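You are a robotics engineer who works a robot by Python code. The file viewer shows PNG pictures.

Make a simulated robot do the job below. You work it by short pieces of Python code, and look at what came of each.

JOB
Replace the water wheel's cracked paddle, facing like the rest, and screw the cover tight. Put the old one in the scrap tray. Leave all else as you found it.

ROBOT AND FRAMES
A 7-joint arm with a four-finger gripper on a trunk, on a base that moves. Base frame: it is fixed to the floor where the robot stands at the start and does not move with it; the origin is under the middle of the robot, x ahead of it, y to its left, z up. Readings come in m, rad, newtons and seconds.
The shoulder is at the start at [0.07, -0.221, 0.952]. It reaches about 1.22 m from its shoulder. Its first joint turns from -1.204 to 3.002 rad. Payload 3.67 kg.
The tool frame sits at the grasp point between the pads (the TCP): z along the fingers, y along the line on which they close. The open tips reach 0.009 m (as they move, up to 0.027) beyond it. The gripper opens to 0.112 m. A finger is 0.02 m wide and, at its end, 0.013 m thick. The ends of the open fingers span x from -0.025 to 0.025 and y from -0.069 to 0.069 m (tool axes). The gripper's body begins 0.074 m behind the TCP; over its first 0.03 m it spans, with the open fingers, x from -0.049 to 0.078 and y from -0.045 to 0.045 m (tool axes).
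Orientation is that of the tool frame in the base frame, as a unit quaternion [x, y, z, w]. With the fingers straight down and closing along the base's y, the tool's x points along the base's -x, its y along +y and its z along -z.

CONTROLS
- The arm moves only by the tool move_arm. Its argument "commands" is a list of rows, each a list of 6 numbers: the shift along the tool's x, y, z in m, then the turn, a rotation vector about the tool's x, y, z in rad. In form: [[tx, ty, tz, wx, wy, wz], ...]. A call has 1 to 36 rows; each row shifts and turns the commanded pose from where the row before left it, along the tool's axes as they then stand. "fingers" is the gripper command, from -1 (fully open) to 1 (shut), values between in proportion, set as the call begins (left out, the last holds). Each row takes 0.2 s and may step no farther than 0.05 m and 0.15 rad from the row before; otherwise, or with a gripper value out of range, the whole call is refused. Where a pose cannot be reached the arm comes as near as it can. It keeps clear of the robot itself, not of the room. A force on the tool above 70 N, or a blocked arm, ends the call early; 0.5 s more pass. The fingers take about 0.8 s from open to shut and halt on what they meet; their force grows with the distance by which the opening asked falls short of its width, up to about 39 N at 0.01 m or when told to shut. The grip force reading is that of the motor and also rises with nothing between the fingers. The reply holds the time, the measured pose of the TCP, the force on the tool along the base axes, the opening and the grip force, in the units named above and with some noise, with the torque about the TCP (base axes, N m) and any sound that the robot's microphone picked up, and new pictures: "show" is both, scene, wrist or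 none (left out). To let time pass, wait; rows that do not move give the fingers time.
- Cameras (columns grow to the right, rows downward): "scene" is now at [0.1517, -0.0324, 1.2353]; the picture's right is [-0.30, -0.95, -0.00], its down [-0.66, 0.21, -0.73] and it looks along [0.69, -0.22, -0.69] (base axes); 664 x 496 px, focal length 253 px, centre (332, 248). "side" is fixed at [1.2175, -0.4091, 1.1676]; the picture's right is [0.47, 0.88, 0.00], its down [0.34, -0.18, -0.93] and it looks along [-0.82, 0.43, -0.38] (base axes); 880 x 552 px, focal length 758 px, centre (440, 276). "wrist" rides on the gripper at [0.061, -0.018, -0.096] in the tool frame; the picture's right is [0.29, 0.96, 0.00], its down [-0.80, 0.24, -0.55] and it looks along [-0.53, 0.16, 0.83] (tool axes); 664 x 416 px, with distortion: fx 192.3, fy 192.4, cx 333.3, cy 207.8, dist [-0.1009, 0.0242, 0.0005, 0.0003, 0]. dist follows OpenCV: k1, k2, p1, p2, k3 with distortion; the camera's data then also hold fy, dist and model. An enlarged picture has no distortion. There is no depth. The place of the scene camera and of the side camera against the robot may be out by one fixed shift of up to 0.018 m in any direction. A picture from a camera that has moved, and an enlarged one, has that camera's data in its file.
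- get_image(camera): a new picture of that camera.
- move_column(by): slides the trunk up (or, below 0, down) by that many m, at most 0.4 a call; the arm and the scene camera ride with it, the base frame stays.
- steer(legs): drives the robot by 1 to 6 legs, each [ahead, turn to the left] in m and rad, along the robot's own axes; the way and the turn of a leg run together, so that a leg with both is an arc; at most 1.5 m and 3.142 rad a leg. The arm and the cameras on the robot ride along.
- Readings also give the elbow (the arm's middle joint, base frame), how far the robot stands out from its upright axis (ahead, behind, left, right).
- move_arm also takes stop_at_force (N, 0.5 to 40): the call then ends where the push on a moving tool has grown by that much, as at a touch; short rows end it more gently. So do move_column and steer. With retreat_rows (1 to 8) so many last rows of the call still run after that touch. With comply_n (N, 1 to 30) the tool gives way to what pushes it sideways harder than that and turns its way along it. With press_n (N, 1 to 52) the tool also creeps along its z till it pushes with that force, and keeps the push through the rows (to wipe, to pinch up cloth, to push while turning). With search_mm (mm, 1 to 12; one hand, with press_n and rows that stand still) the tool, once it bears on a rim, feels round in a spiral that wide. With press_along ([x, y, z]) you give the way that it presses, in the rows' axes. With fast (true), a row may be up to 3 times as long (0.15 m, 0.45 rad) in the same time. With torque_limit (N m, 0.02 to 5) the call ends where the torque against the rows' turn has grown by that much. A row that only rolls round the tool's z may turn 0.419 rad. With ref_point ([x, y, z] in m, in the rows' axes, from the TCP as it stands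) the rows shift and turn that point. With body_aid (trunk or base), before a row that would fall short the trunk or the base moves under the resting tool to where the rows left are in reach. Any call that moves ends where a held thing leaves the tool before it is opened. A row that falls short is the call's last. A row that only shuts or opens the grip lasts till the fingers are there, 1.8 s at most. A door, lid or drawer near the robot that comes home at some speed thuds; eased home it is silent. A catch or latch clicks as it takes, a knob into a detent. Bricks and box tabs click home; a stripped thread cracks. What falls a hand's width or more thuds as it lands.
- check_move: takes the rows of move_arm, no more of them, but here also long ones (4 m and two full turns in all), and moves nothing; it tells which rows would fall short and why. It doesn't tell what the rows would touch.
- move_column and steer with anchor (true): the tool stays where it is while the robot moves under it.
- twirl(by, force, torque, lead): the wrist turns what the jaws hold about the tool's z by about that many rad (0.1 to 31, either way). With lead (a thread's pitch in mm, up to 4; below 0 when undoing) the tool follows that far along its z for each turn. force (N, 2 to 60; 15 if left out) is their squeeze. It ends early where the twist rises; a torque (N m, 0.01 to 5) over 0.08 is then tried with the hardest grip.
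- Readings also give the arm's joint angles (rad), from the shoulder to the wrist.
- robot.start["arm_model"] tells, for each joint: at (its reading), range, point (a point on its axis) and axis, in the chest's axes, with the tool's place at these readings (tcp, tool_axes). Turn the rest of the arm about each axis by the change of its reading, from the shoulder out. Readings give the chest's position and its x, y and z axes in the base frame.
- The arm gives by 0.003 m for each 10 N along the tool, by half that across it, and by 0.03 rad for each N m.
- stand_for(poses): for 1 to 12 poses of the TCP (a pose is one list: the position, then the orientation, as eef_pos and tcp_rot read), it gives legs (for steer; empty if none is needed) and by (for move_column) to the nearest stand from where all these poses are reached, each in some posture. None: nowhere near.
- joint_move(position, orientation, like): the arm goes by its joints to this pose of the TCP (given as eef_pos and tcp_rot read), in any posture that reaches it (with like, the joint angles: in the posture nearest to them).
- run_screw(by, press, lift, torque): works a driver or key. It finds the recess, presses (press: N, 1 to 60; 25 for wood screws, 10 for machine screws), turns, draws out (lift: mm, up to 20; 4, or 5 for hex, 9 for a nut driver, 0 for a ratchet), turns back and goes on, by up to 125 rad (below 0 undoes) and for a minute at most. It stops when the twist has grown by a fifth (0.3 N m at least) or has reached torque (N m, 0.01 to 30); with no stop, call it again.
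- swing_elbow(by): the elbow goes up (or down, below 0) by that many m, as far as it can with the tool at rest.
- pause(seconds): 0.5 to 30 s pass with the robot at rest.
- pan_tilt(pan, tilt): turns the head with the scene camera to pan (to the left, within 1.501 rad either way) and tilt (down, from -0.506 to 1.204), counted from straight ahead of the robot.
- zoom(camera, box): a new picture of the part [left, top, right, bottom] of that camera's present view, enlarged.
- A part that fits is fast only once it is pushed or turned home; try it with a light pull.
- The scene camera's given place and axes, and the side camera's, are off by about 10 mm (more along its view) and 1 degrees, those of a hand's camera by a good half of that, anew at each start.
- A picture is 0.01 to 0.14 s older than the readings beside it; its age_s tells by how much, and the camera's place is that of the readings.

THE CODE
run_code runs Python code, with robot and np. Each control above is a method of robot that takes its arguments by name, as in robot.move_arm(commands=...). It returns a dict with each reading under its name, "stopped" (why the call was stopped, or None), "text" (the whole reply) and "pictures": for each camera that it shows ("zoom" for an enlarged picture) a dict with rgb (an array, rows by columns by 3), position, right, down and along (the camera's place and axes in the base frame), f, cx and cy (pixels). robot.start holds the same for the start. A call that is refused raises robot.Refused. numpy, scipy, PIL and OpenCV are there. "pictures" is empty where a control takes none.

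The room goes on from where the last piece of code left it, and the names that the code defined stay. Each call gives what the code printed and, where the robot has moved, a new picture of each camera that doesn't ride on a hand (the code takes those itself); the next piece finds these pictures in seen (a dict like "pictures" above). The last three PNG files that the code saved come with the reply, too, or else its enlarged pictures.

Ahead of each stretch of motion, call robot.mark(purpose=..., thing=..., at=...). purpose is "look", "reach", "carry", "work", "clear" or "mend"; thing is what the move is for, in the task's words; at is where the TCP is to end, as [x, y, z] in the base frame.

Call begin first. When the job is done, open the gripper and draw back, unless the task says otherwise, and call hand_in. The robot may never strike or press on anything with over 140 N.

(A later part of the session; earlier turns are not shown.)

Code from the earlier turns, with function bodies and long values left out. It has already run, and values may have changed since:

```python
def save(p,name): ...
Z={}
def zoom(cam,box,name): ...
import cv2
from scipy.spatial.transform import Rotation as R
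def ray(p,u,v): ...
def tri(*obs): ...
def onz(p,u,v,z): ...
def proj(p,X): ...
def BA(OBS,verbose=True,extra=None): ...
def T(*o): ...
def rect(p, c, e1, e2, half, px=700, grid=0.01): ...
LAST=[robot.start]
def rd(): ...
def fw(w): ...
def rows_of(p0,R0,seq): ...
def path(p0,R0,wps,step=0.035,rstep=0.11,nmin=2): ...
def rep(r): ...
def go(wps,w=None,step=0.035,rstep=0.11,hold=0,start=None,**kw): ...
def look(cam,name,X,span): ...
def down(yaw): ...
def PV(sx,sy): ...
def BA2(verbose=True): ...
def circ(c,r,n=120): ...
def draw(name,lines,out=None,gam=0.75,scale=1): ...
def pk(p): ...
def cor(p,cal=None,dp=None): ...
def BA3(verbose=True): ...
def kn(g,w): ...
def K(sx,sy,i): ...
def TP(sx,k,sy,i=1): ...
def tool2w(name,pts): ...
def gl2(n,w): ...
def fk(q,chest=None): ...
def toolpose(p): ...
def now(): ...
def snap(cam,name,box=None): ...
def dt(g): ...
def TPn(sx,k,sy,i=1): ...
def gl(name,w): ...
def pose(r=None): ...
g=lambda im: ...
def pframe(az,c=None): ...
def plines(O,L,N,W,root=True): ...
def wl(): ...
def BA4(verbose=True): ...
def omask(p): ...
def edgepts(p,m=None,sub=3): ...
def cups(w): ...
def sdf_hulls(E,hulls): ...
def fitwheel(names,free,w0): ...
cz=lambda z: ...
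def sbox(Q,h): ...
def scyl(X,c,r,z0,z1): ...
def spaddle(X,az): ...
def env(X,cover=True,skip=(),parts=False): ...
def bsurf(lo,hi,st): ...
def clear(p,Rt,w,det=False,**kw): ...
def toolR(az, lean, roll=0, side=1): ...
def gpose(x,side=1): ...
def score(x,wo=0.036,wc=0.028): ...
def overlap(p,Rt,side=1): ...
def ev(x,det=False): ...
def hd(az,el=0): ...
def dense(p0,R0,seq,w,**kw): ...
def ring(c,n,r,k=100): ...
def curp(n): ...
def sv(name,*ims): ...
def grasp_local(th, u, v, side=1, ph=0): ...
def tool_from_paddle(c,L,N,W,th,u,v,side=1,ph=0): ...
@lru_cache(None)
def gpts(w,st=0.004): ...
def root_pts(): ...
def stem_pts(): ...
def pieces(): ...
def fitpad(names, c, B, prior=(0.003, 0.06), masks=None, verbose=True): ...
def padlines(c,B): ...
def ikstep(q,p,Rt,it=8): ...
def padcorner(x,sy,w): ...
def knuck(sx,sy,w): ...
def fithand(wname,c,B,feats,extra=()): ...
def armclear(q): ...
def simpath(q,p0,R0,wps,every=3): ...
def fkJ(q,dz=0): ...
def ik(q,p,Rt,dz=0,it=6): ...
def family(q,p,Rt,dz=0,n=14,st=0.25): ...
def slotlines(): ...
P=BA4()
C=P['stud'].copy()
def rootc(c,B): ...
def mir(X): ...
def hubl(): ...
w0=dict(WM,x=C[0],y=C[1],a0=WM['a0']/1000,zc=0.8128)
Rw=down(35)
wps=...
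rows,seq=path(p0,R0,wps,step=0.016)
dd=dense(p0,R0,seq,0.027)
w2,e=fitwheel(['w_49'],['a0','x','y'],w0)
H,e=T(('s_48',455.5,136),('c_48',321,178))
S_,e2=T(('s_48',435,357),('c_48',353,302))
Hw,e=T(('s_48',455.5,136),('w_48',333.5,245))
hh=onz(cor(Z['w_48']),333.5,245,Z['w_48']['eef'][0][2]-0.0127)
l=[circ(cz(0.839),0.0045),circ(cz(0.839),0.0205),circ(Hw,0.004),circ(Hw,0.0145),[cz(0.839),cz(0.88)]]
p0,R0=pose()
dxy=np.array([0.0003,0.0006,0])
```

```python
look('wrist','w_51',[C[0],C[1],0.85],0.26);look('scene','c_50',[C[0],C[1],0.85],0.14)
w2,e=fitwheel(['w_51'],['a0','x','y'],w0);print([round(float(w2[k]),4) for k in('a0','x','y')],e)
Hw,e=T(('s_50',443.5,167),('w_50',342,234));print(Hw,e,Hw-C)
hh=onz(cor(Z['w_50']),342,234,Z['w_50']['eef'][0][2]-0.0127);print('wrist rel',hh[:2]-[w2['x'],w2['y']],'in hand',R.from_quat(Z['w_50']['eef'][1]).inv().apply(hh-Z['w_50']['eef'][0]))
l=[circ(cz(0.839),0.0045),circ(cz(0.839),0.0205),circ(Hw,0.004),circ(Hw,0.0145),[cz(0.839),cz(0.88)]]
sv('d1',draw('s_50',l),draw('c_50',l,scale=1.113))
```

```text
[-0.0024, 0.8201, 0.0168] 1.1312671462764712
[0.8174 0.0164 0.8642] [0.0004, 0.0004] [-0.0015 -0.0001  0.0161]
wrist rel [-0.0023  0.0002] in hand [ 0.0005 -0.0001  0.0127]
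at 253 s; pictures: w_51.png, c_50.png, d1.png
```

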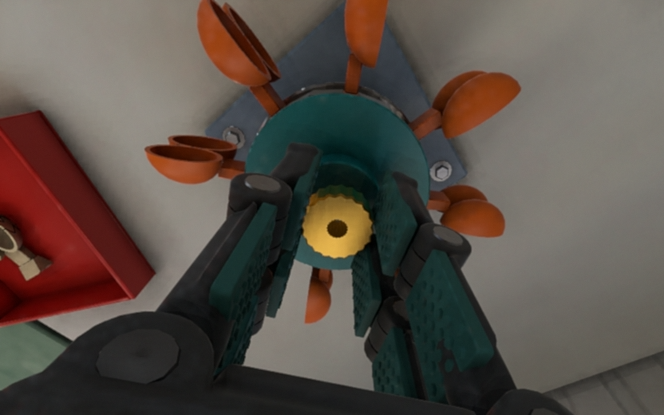

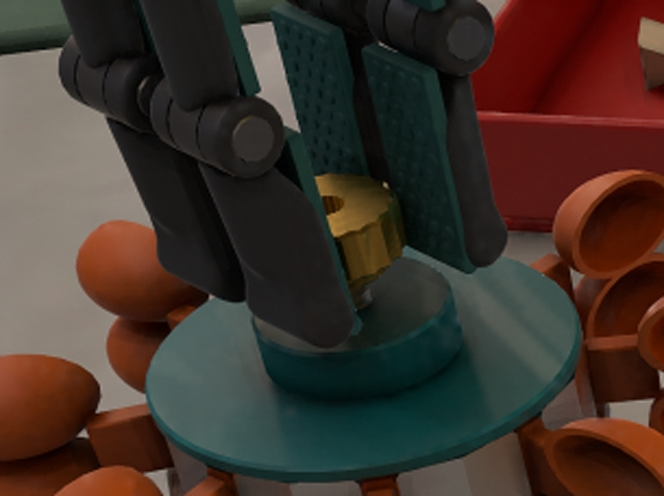

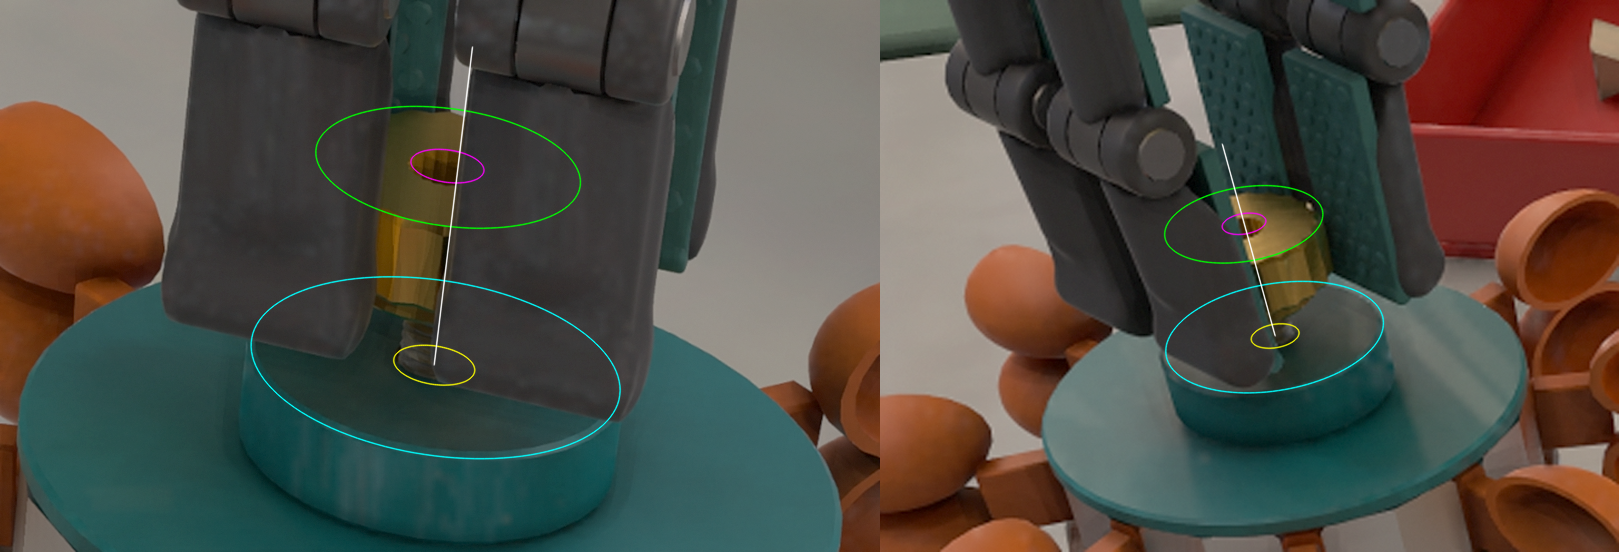

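```python
p0,R0=pose();dxy=np.array([0.0018,0.0,0])
robot.mark(purpose='work',thing='cover nut',at=[C[0],C[1],0.874])
rws=rows_of(p0,R0,[(p0+dxy*0.5,R0),(p0+dxy,R0),(p0+dxy,R0)]+[(p0+dxy-[0,0,0.001*k],R0) for k in range(1,6)])
rep(robot.move_arm(commands=rws,stop_at_force=3))
look('wrist','w_52',[C[0],C[1],0.855],0.12);look('side','s_52',[C[0],C[1],0.85],0.10)
draw('s_52',l,'d1');
```

```text
t 255.2 pos [0.8201, 0.0166, 0.8747] rot [-0.301, 0.954, -0.002, -0.002] F [-1.3, -2.9, 0.8] M [-0.02, 0.01, -0.02] w 0.0273 gf 10.6 
 q [1.752, 0.382, 1.595, 1.438, 1.726, 1.688, -2.686] elbow [0.5611, -0.3836, 1.035] stopped stopped in row 6: the force on the tool changed by as much as was asked; the commanded pose now lies on the row's line, as far along as the tool got
  > joints allow a turn about the tool's z of: [6.109, -0.175]
  > stopped in row 6: the force on the tool changed by as much as was asked; the commanded pose now lies on the row's line, as far along as the tool got
at 255 s; pictures: scene, side, w_52.png, s_52.png, d1.png
```

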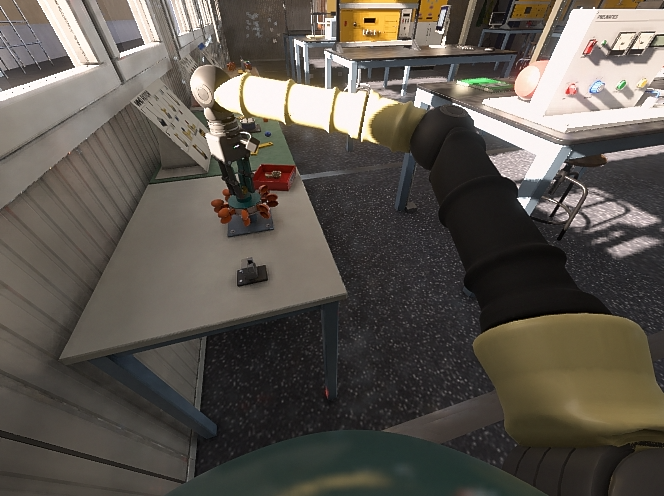

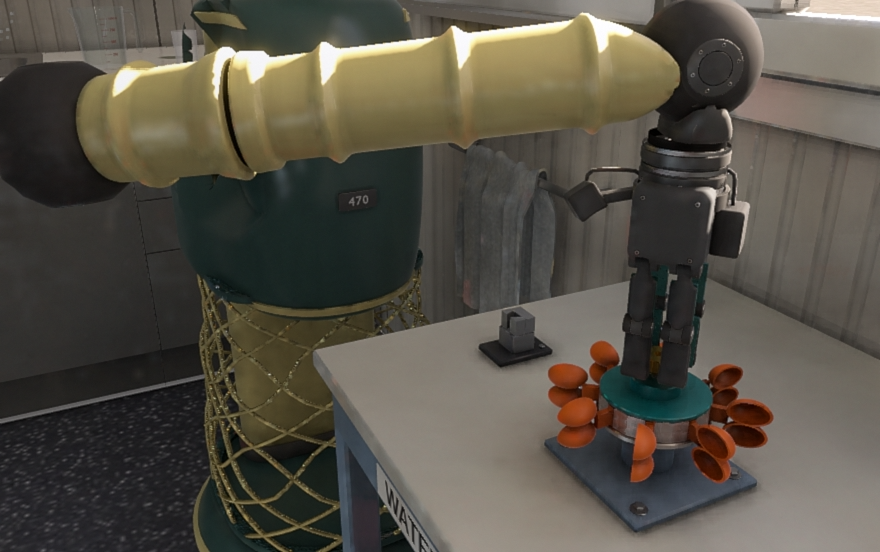

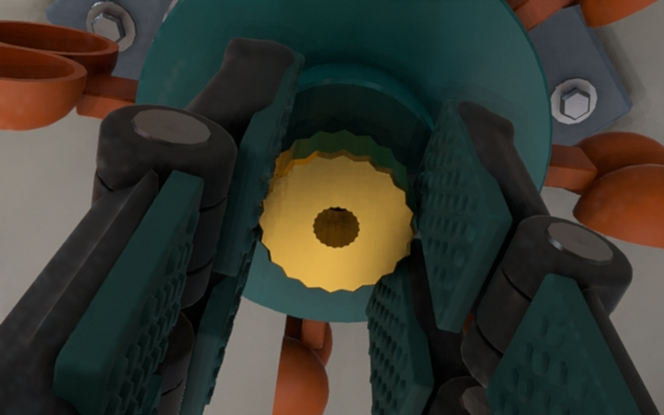

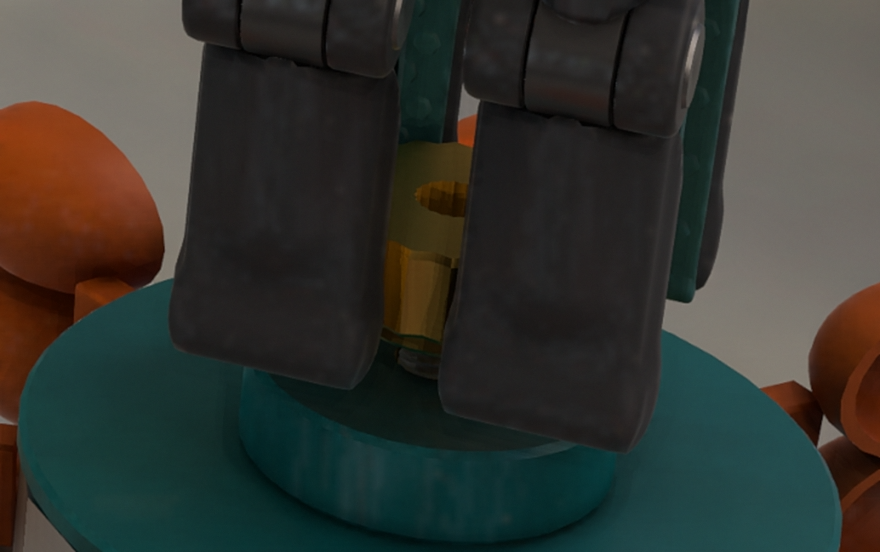

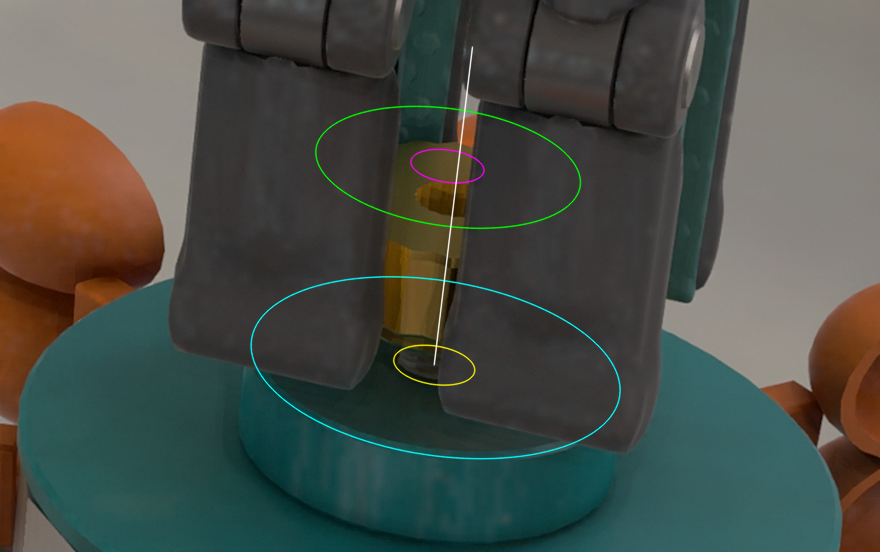

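```python
robot.mark(purpose='work',thing='cover nut',at=[C[0],C[1],0.873])
rws=[[0,0,0.00125*a/6.283,0,0,a] for a in [0.12,0.22]+[0.3]*15+[0.2,0.1]]
print(robot.check_move(commands=rws)['text'])
rep(robot.move_arm(commands=rws,press_n=3,torque_limit=0.3))
look('wrist','w_53',[C[0],C[1],0.855],0.12);look('side','s_53',[C[0],C[1],0.85],0.10);look('scene','c_53',[C[0],C[1],0.85],0.14);
```

```text
every row is in reach
t 259.8 pos [0.8188, 0.0165, 0.873] rot [0.769, -0.639, 0.001, -0.001] F [2.1, -3.5, 2.0] M [-0.04, -0.06, 0.01] w 0.0269 gf 10.4 
 q [2.077, 0.314, 1.096, 1.443, 2.093, 1.363, 2.344] elbow [0.5171, -0.3478, 1.1759] stopped None
  > joints allow a turn about the tool's z of: [1.047, -5.411]
at 260 s; pictures: scene, side, w_53.png, s_53.png, c_53.png
```

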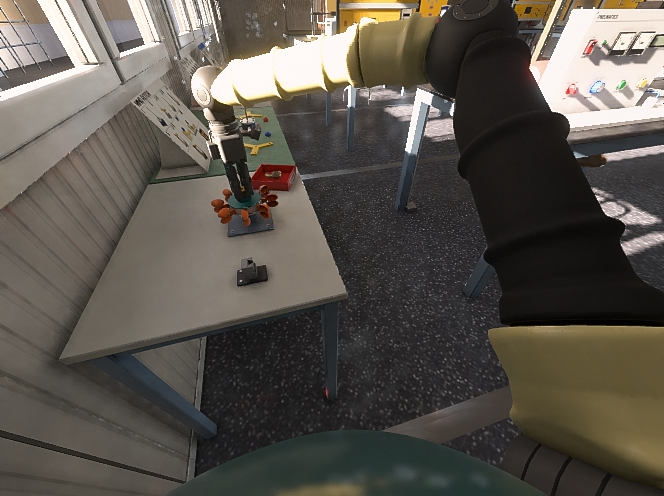

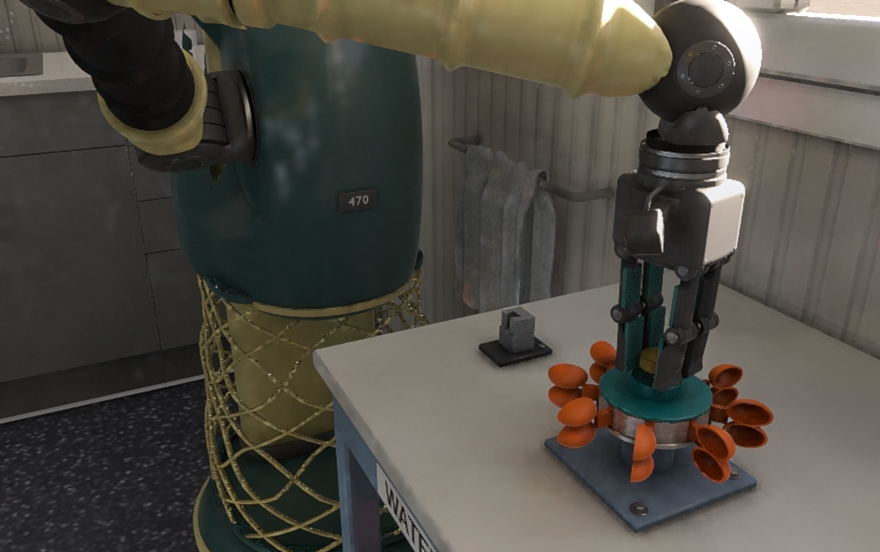

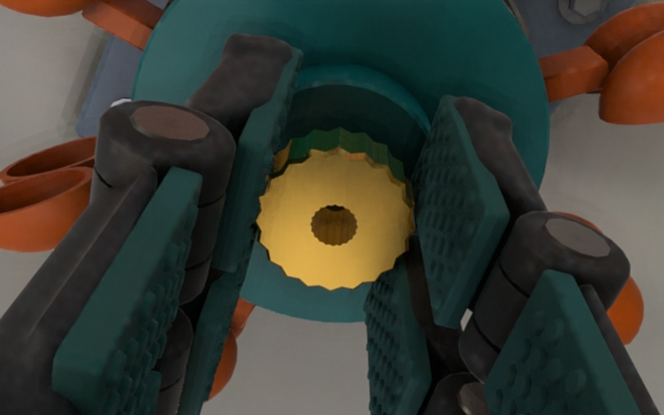

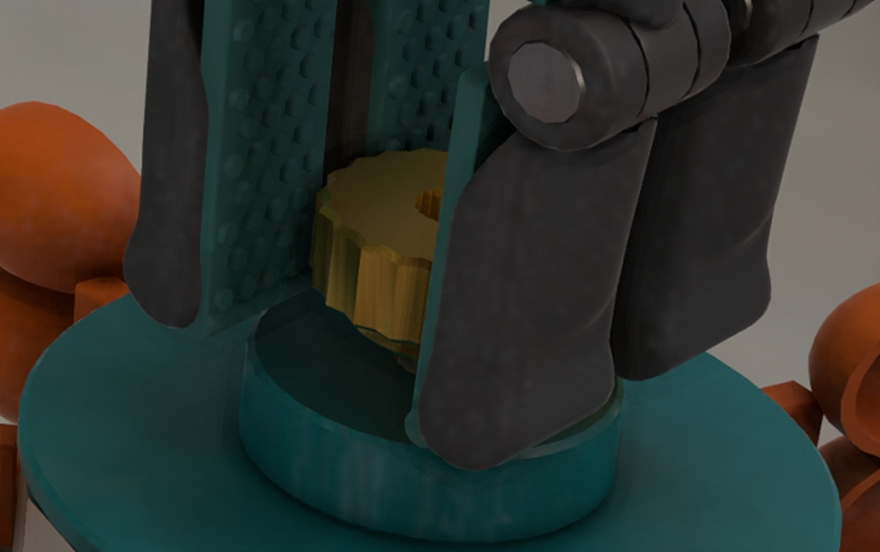

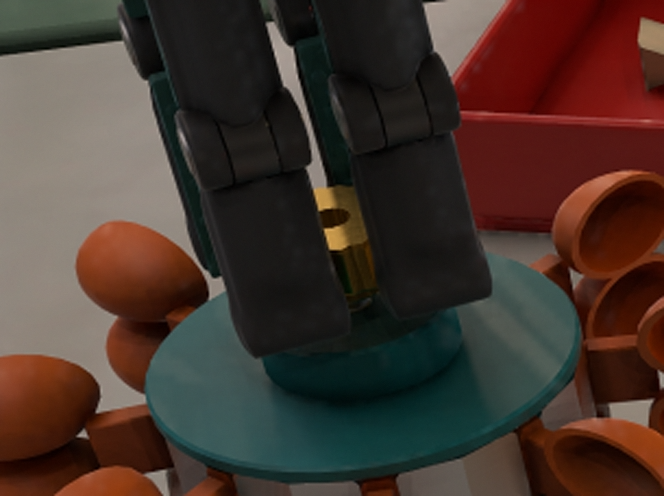

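```python
prof=np.array([0.15,0.3]+[0.4]*10+[0.35,0.2,0.1]);print(prof.sum())
def back(shift=np.zeros(3),prof=prof):
    p0,R0=pose();rws=[[0.]*6];Rr=R0
    for i,a in enumerate(prof):
        s=Rr.inv().apply(shift*a/prof.sum());rws.append([*s,0,0,-a]);Rr=Rr*R.from_rotvec([0,0,-a])
    return robot.move_arm(commands=[[float(x) for x in r] for r in rws],fingers=fw(0.039))
def brief(r):
    LAST[0]=r;print(r['time'],r['eef_pos'],'F',r['force'],'M',r['moment'],'w',r['gripper_width'],'gf',r['grip_force'],'q5,7',r['joint angles'][4],r['joint angles'][6],r['stopped']);return r
def fwd(lim=0.15):
    brief(robot.move_arm(commands=[[0.]*6],fingers=fw(0.0225)))
    return brief(robot.move_arm(commands=[[0,0,0.00125*a/6.283,0,0,a] for a in prof.tolist()],torque_limit=lim))
robot.mark(purpose='work',thing='cover nut',at=[C[0],C[1],0.87])
brief(back(np.array([0.0003,-0.0004,0.0025])))
r=fwd()
look('side','s_54',[C[0],C[1],0.85],0.10)
if r['stopped'] is None:
    brief(back());r=fwd();look('side','s_55',[C[0],C[1],0.85],0.10)
```

```text
5.1
263.7 [0.8188, 0.0174, 0.8737] F [0.8, 0.4, 0.1] M [-0.01, -0.05, 0.01] w 0.0391 gf 0.0 q5,7 1.763 -2.653 None
264.2 [0.8188, 0.017, 0.8736] F [2.0, -2.2, -0.4] M [-0.03, -0.02, -0.01] w 0.0277 gf 17.0 q5,7 1.763 -2.653 None
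267.6 [0.8199, 0.0169, 0.8741] F [-3.3, -3.2, -0.3] M [-0.05, -0.06, 0.06] w 0.0277 gf 15.3 q5,7 2.093 2.342 None
271.9 [0.8199, 0.0174, 0.874] F [0.2, 0.1, -1.0] M [0.0, 0.05, -0.01] w 0.0392 gf 0.1 q5,7 1.766 -2.658 None
272.5 [0.8206, 0.0167, 0.874] F [3.2, 0.0, 1.7] M [0.07, -0.02, -0.02] w 0.0279 gf 19.0 q5,7 1.766 -2.656 None
276.2 [0.8179, 0.0168, 0.8711] F [-0.6, -6.2, 1.7] M [-0.07, -0.09, 0.0] w 0.0271 gf 15.3 q5,7 2.079 2.354 None
at 276 s; pictures: scene, side, s_54.png, s_55.png
```

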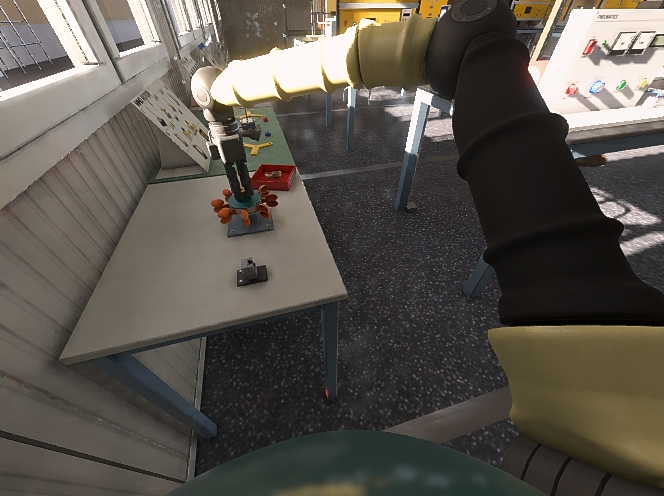

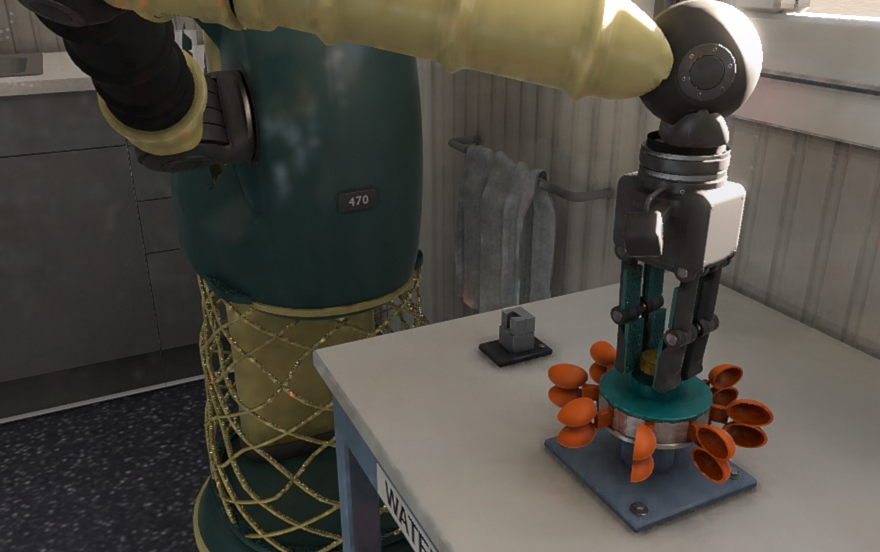

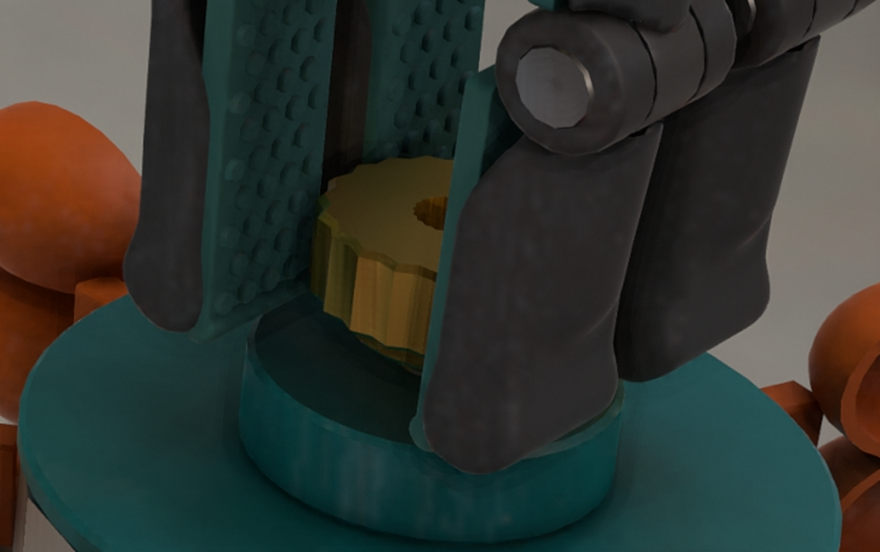

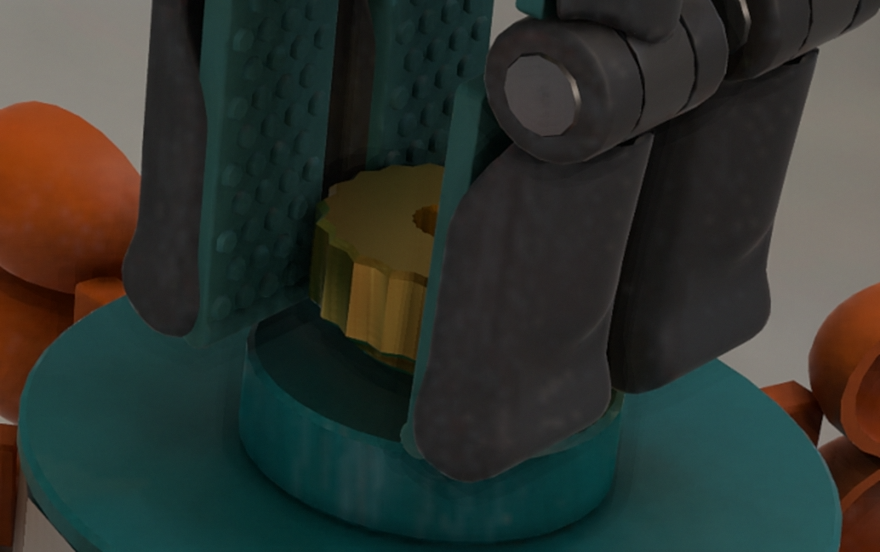

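```python
print(proj(cor(Z['s_55']),cz(0.8545)),proj(cor(Z['s_55']),P['nut']))
sh=np.array([0,-0.0006,0.001])
for k in range(4):
    brief(back(sh));sh=np.zeros(3);r=fwd()
    if r['stopped'] is not None:break
print(k,r['text'])
look('side','s_56',[C[0],C[1],0.85],0.10);look('wrist','w_56',[C[0],C[1],0.855],0.12);
```

```text
[[447.9537 246.14  ]] [[448.7277 246.1003]]
280.5 [0.8206, 0.0178, 0.8733] F [0.2, -0.1, -0.3] M [0.01, 0.0, 0.0] w 0.0392 gf 0.1 q5,7 1.761 -2.658 None
281.0 [0.8189, 0.0173, 0.8738] F [1.2, -4.0, 0.3] M [-0.03, 0.04, -0.04] w 0.0273 gf 17.4 q5,7 1.761 -2.658 None
284.4 [0.8182, 0.0176, 0.8726] F [-3.5, -5.4, 3.1] M [-0.06, -0.01, 0.02] w 0.0273 gf 16.8 q5,7 2.079 2.353 None
288.6 [0.8181, 0.019, 0.872] F [-0.3, 0.2, 0.3] M [-0.02, -0.01, 0.01] w 0.0384 gf 0.0 q5,7 1.761 -2.653 None
289.4 [0.8195, 0.017, 0.8727] F [1.5, -5.1, 1.5] M [-0.06, 0.0, -0.04] w 0.0274 gf 17.8 q5,7 1.761 -2.653 None
292.8 [0.8191, 0.0181, 0.8702] F [-3.6, -5.3, -0.1] M [-0.08, 0.04, 0.03] w 0.0272 gf 15.9 q5,7 2.073 2.353 None
297.1 [0.8198, 0.0185, 0.8704] F [0.1, -0.4, 0.0] M [0.01, -0.01, 0.02] w 0.0387 gf 0.1 q5,7 1.747 -2.653 None
297.7 [0.8194, 0.0172, 0.8691] F [1.4, -3.7, -0.3] M [0.01, 0.0, -0.02] w 0.0279 gf 17.6 q5,7 1.745 -2.653 None
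301.1 [0.8193, 0.0178, 0.8698] F [-3.9, -5.8, 0.3] M [-0.03, -0.01, 0.01] w 0.0279 gf 17.0 q5,7 2.073 2.351 None
305.8 [0.8181, 0.0166, 0.8696] F [-0.1, -0.4, -0.9] M [0.01, -0.03, 0.0] w 0.0387 gf 0.0 q5,7 1.758 -2.651 None
306.4 [0.8183, 0.0163, 0.8691] F [-1.2, 0.1, 0.8] M [-0.03, -0.02, -0.02] w 0.028 gf 17.0 q5,7 1.758 -2.651 None
307.9 [0.8175, 0.015, 0.8707] F [-0.3, -0.4, -0.6] M [0.01, 0.04, -0.02] w 0.0266 gf 13.6 q5,7 1.799 -1.468 stopped in row 6: the torque grew by the amount asked; the commanded pose is now the measured one
3 time: 307.9
eef_pos: [0.8175, 0.015, 0.8707]
tcp_rot: [0.305, 0.952, -0.002, -0.002]
force: [-0.3, -0.4, -0.6]
moment: [0.01, 0.04, -0.02]
gripper_width: 0.0266
grip_force: 13.6
joint angles: [1.817, 0.382, 1.485, 1.442, 1.799, 1.614, -1.468]
elbow: [0.5513, -0.3815, 1.0655]
joints allow a turn about the tool's z of: [4.887, -1.396]
trunk travel left (down, up): [-0.396, 0.444]
robot x, y, heading: [0.0034, -0.0023, 0.0]
stands out: [0.876, 0.28, 0.3, 0.466]
chest position: [-0.0, -0.0016, 0.947]
chest axes: [[1.0, 0.0003, -0.0002], [-0.0003, 1.0, 0.0004], [0.0002, -0.0004, 1.0]]
head pan, tilt: [-0.305, 0.759]
stopped in row 6: the torque grew by the amount asked; the commanded pose is now the measured one
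at 308 s; pictures: scene, side, s_56.png, w_56.png
```

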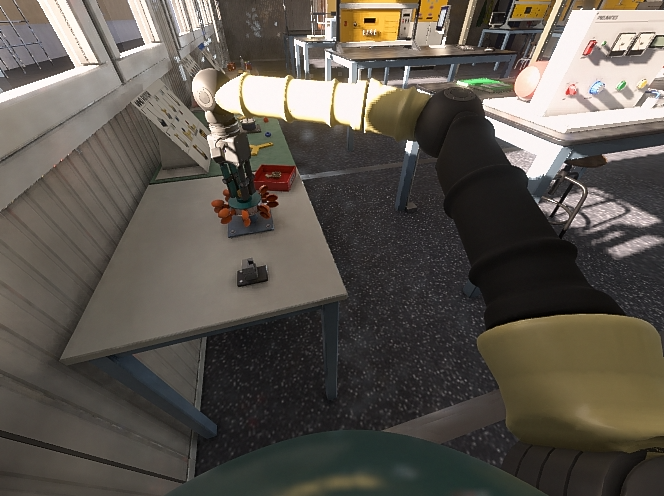

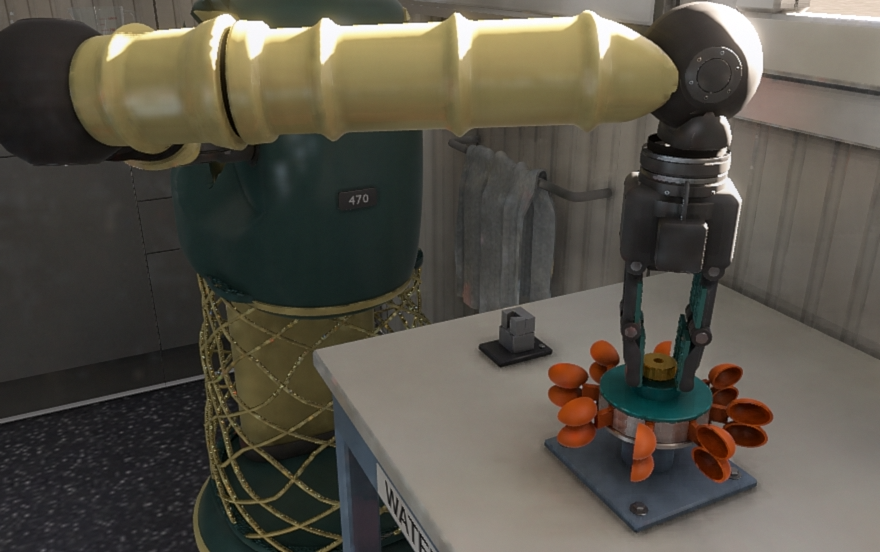

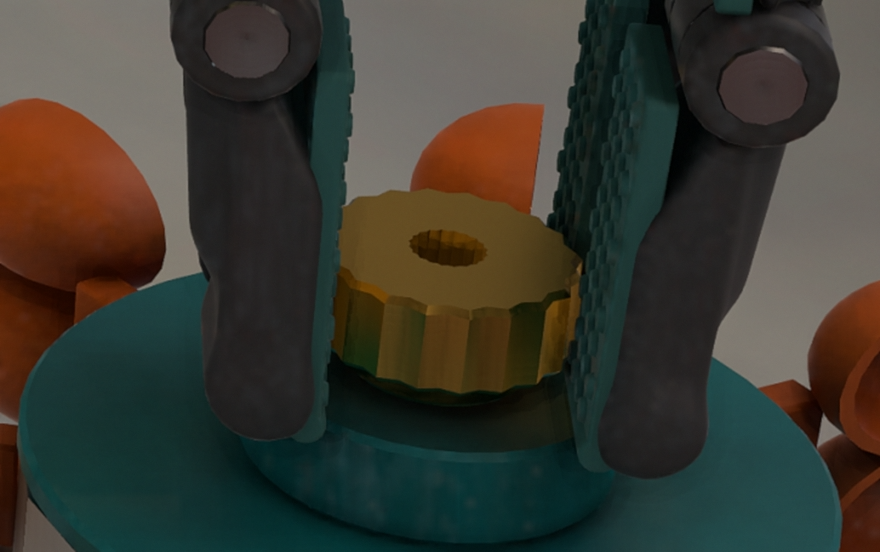

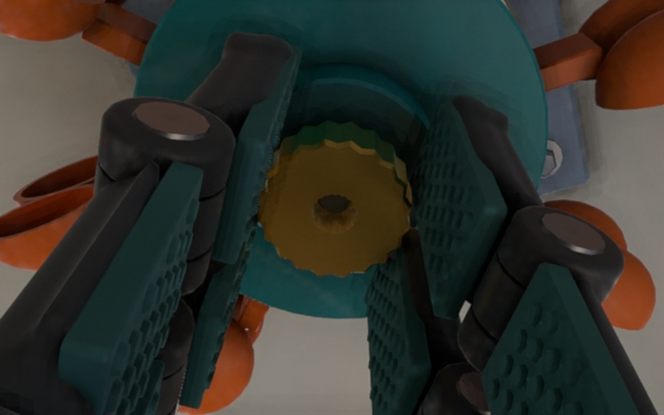

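```python
robot.mark(purpose='work',thing='cover nut',at=[C[0],C[1],0.87])
brief(robot.move_arm(commands=[[0.]*6],fingers=1))
y0=pose()[1]
r=rep(robot.move_arm(commands=[[0,0,0,0,0,0.04]]*25,torque_limit=0.8))
print('rolled',(y0.inv()*pose()[1]).as_rotvec())
look('side','s_57',[C[0],C[1],0.85],0.10);look('wrist','w_57',[C[0],C[1],0.855],0.12);
```

```text
308.5 [0.8175, 0.015, 0.8707] F [-2.0, -1.1, 1.6] M [0.04, 0.14, 0.0] w 0.0266 gf 36.9 q5,7 1.799 -1.475 None
t 312.9 pos [0.8174, 0.015, 0.8706] rot [0.484, 0.875, -0.001, -0.002] F [-1.9, 0.3, 0.8] M [0.23, -0.18, -0.09] w 0.0274 gf 39.0 
 q [1.838, 0.38, 1.454, 1.442, 1.822, 1.59, -1.084] elbow [0.5515, -0.384, 1.0745] stopped stopped in row 12: the torque grew by the amount asked; the commanded pose is now the measured one
  > joints allow a turn about the tool's z of: [4.538, -1.92]
  > stopped in row 12: the torque grew by the amount asked; the commanded pose is now the measured one
rolled [-0.0026  0.0013  0.3967]
at 313 s; pictures: scene, side, s_57.png, w_57.png
```

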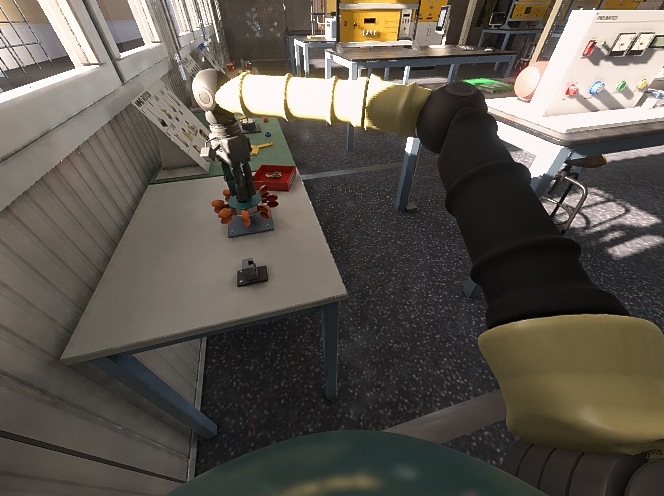

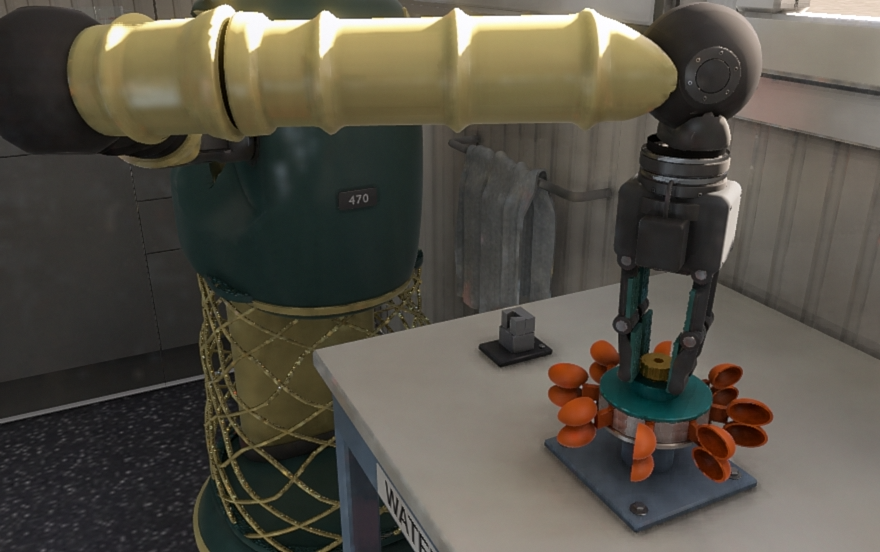

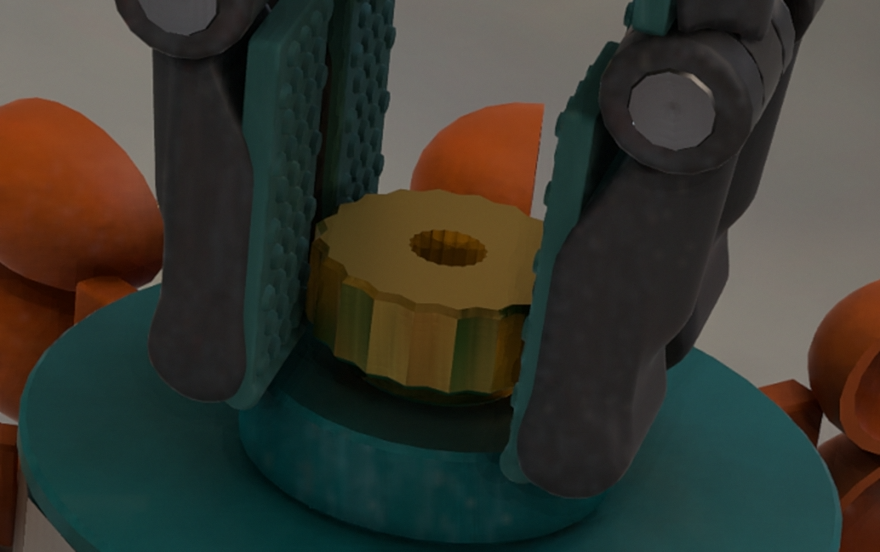

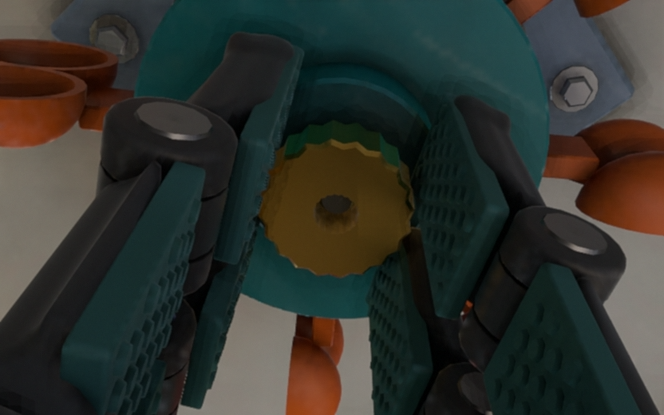

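```python
e1=np.array([0.73,0.683,0]);cc_=cz(0.847)
a=rect(Z['s_w1'],cc_,e1,[0,0,1],0.02,800,grid=0);b=rect(Z['s_57'],cc_,e1,[0,0,1],0.02,800,grid=0)
def gg(im):
    g=cv2.GaussianBlur(cv2.cvtColor(im,cv2.COLOR_RGB2GRAY).astype(np.float32),(0,0),2);g=np.log(g+5);return np.hypot(cv2.Sobel(g,cv2.CV_32F,1,0),cv2.Sobel(g,cv2.CV_32F,0,1))
A,B=gg(a),gg(b)
def sh(x0,y0,x1,y1,m=14):
    r=cv2.matchTemplate(B[y0-m:y1+m,x0-m:x1+m],A[y0:y1,x0:x1],cv2.TM_CCOEFF_NORMED);y,x=np.unravel_index(r.argmax(),r.shape);return (x-m)*0.05,(y-m)*0.05,round(float(r.max()),2)
print('hole',sh(300,185,500,310),'boss edge',sh(300,745,500,784))
sv('d1',a,b)
```

```text
hole (np.float64(0.0), np.float64(0.1), 0.9) boss edge (np.float64(0.15000000000000002), np.float64(-0.2), 0.93)
at 313 s; pictures: d1.png
```

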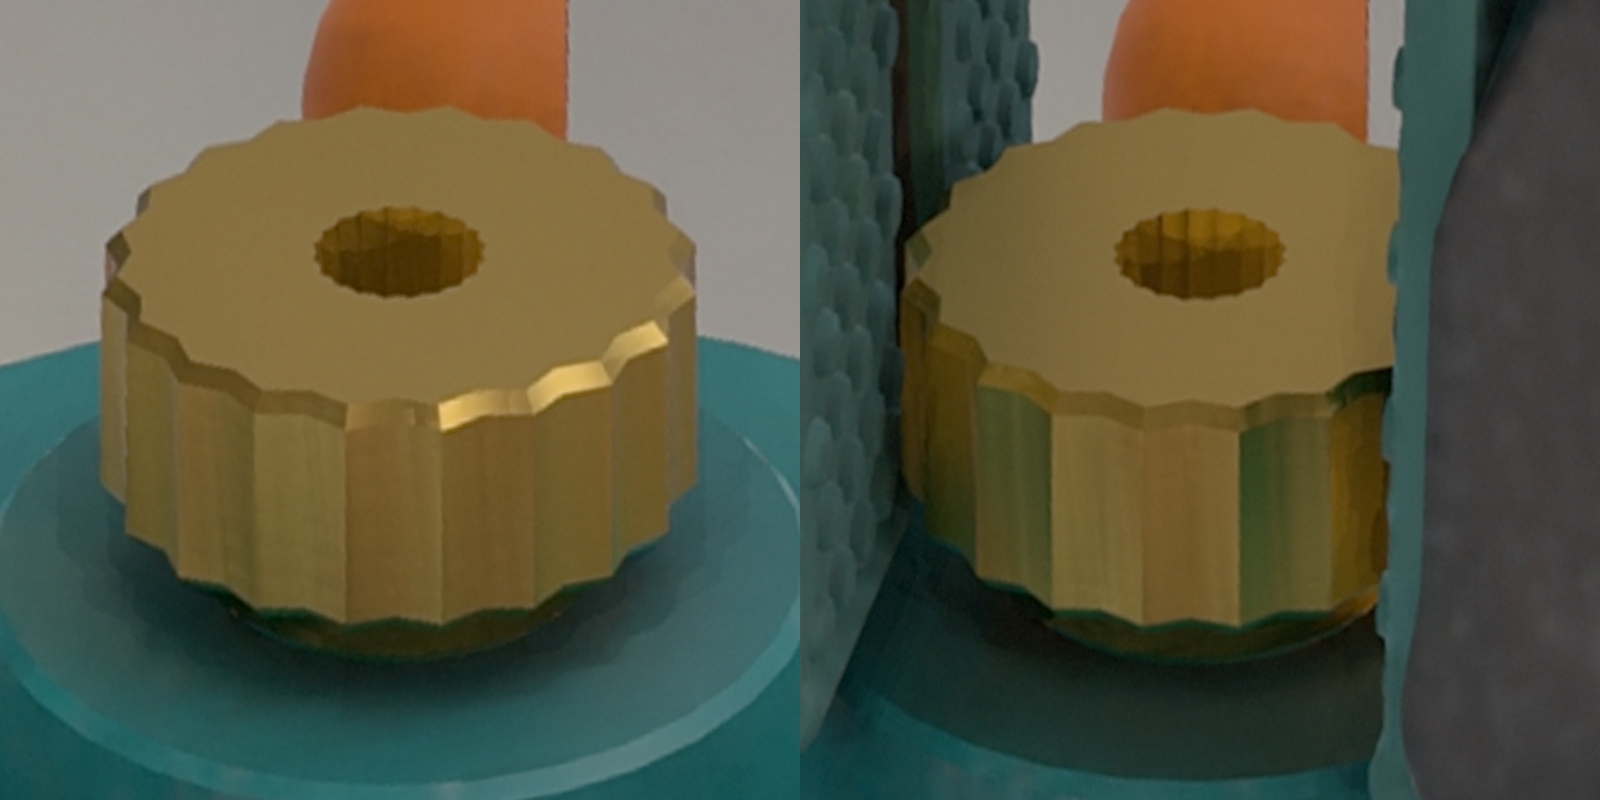

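```python
p0,R0=pose();tg=p0+[-0.03,-0.03,0.14]
robot.mark(purpose='clear',thing='cover nut',at=tg.tolist())
rows,seq=path(p0,R0,[(p0+[0,0,0.05],R0),(tg,R0)],step=0.028)
rep(robot.move_arm(commands=[[0.]*6]*2+rows,fingers=-1))
look('wrist','w_60',[C[0],C[1],0.82],0.32);look('side','s_60',[C[0],C[1],0.805],0.27);snap('scene','c_60',[190,155,310,250]);
```

```text
t 315.9 pos [0.787, -0.0122, 1.0068] rot [0.484, 0.875, 0.0, -0.002] F [-0.2, -0.6, 0.5] M [0.0, -0.01, -0.03] w 0.1122 gf 0.0 
 q [1.984, 0.424, 1.511, 1.443, 1.936, 1.73, -1.098] elbow [0.5173, -0.4021, 1.1392] stopped None
  > joints allow a turn about the tool's z of: [4.538, -1.92]
at 316 s; pictures: scene, side, w_60.png, s_60.png, c_60.png
```

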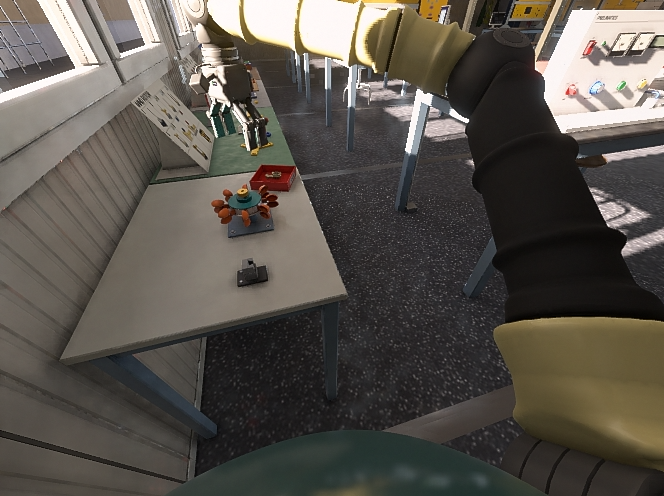

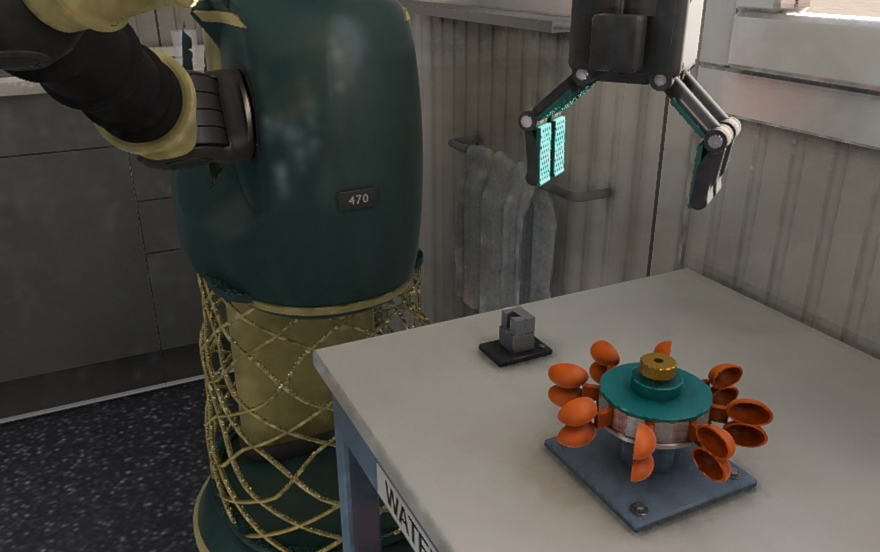

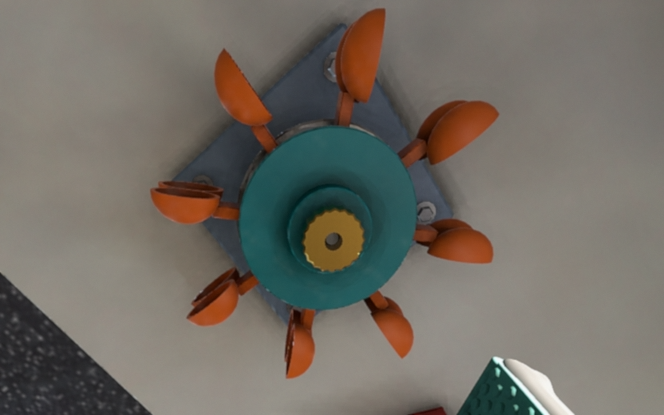

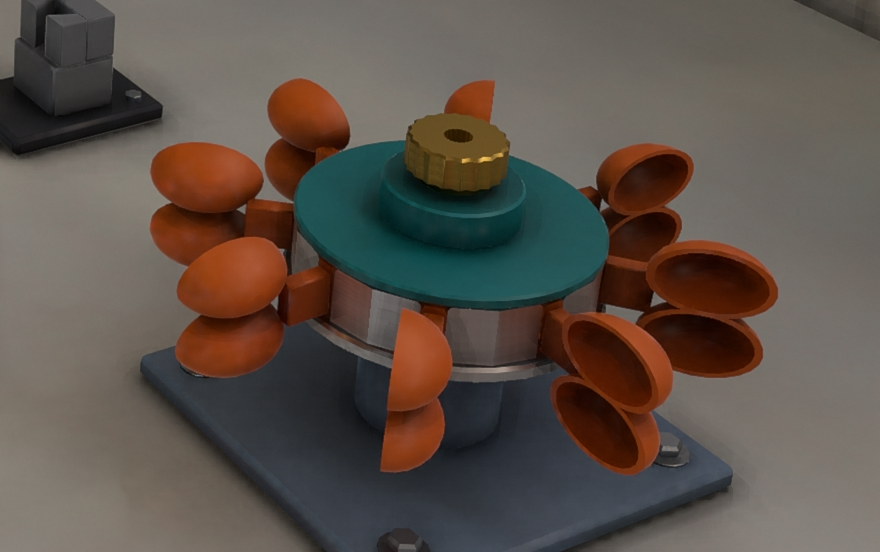

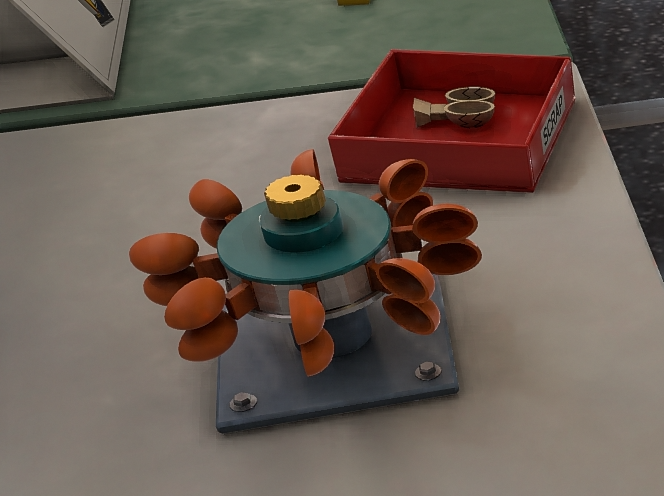

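Request:
hand_in()

```text
Handed in.
```

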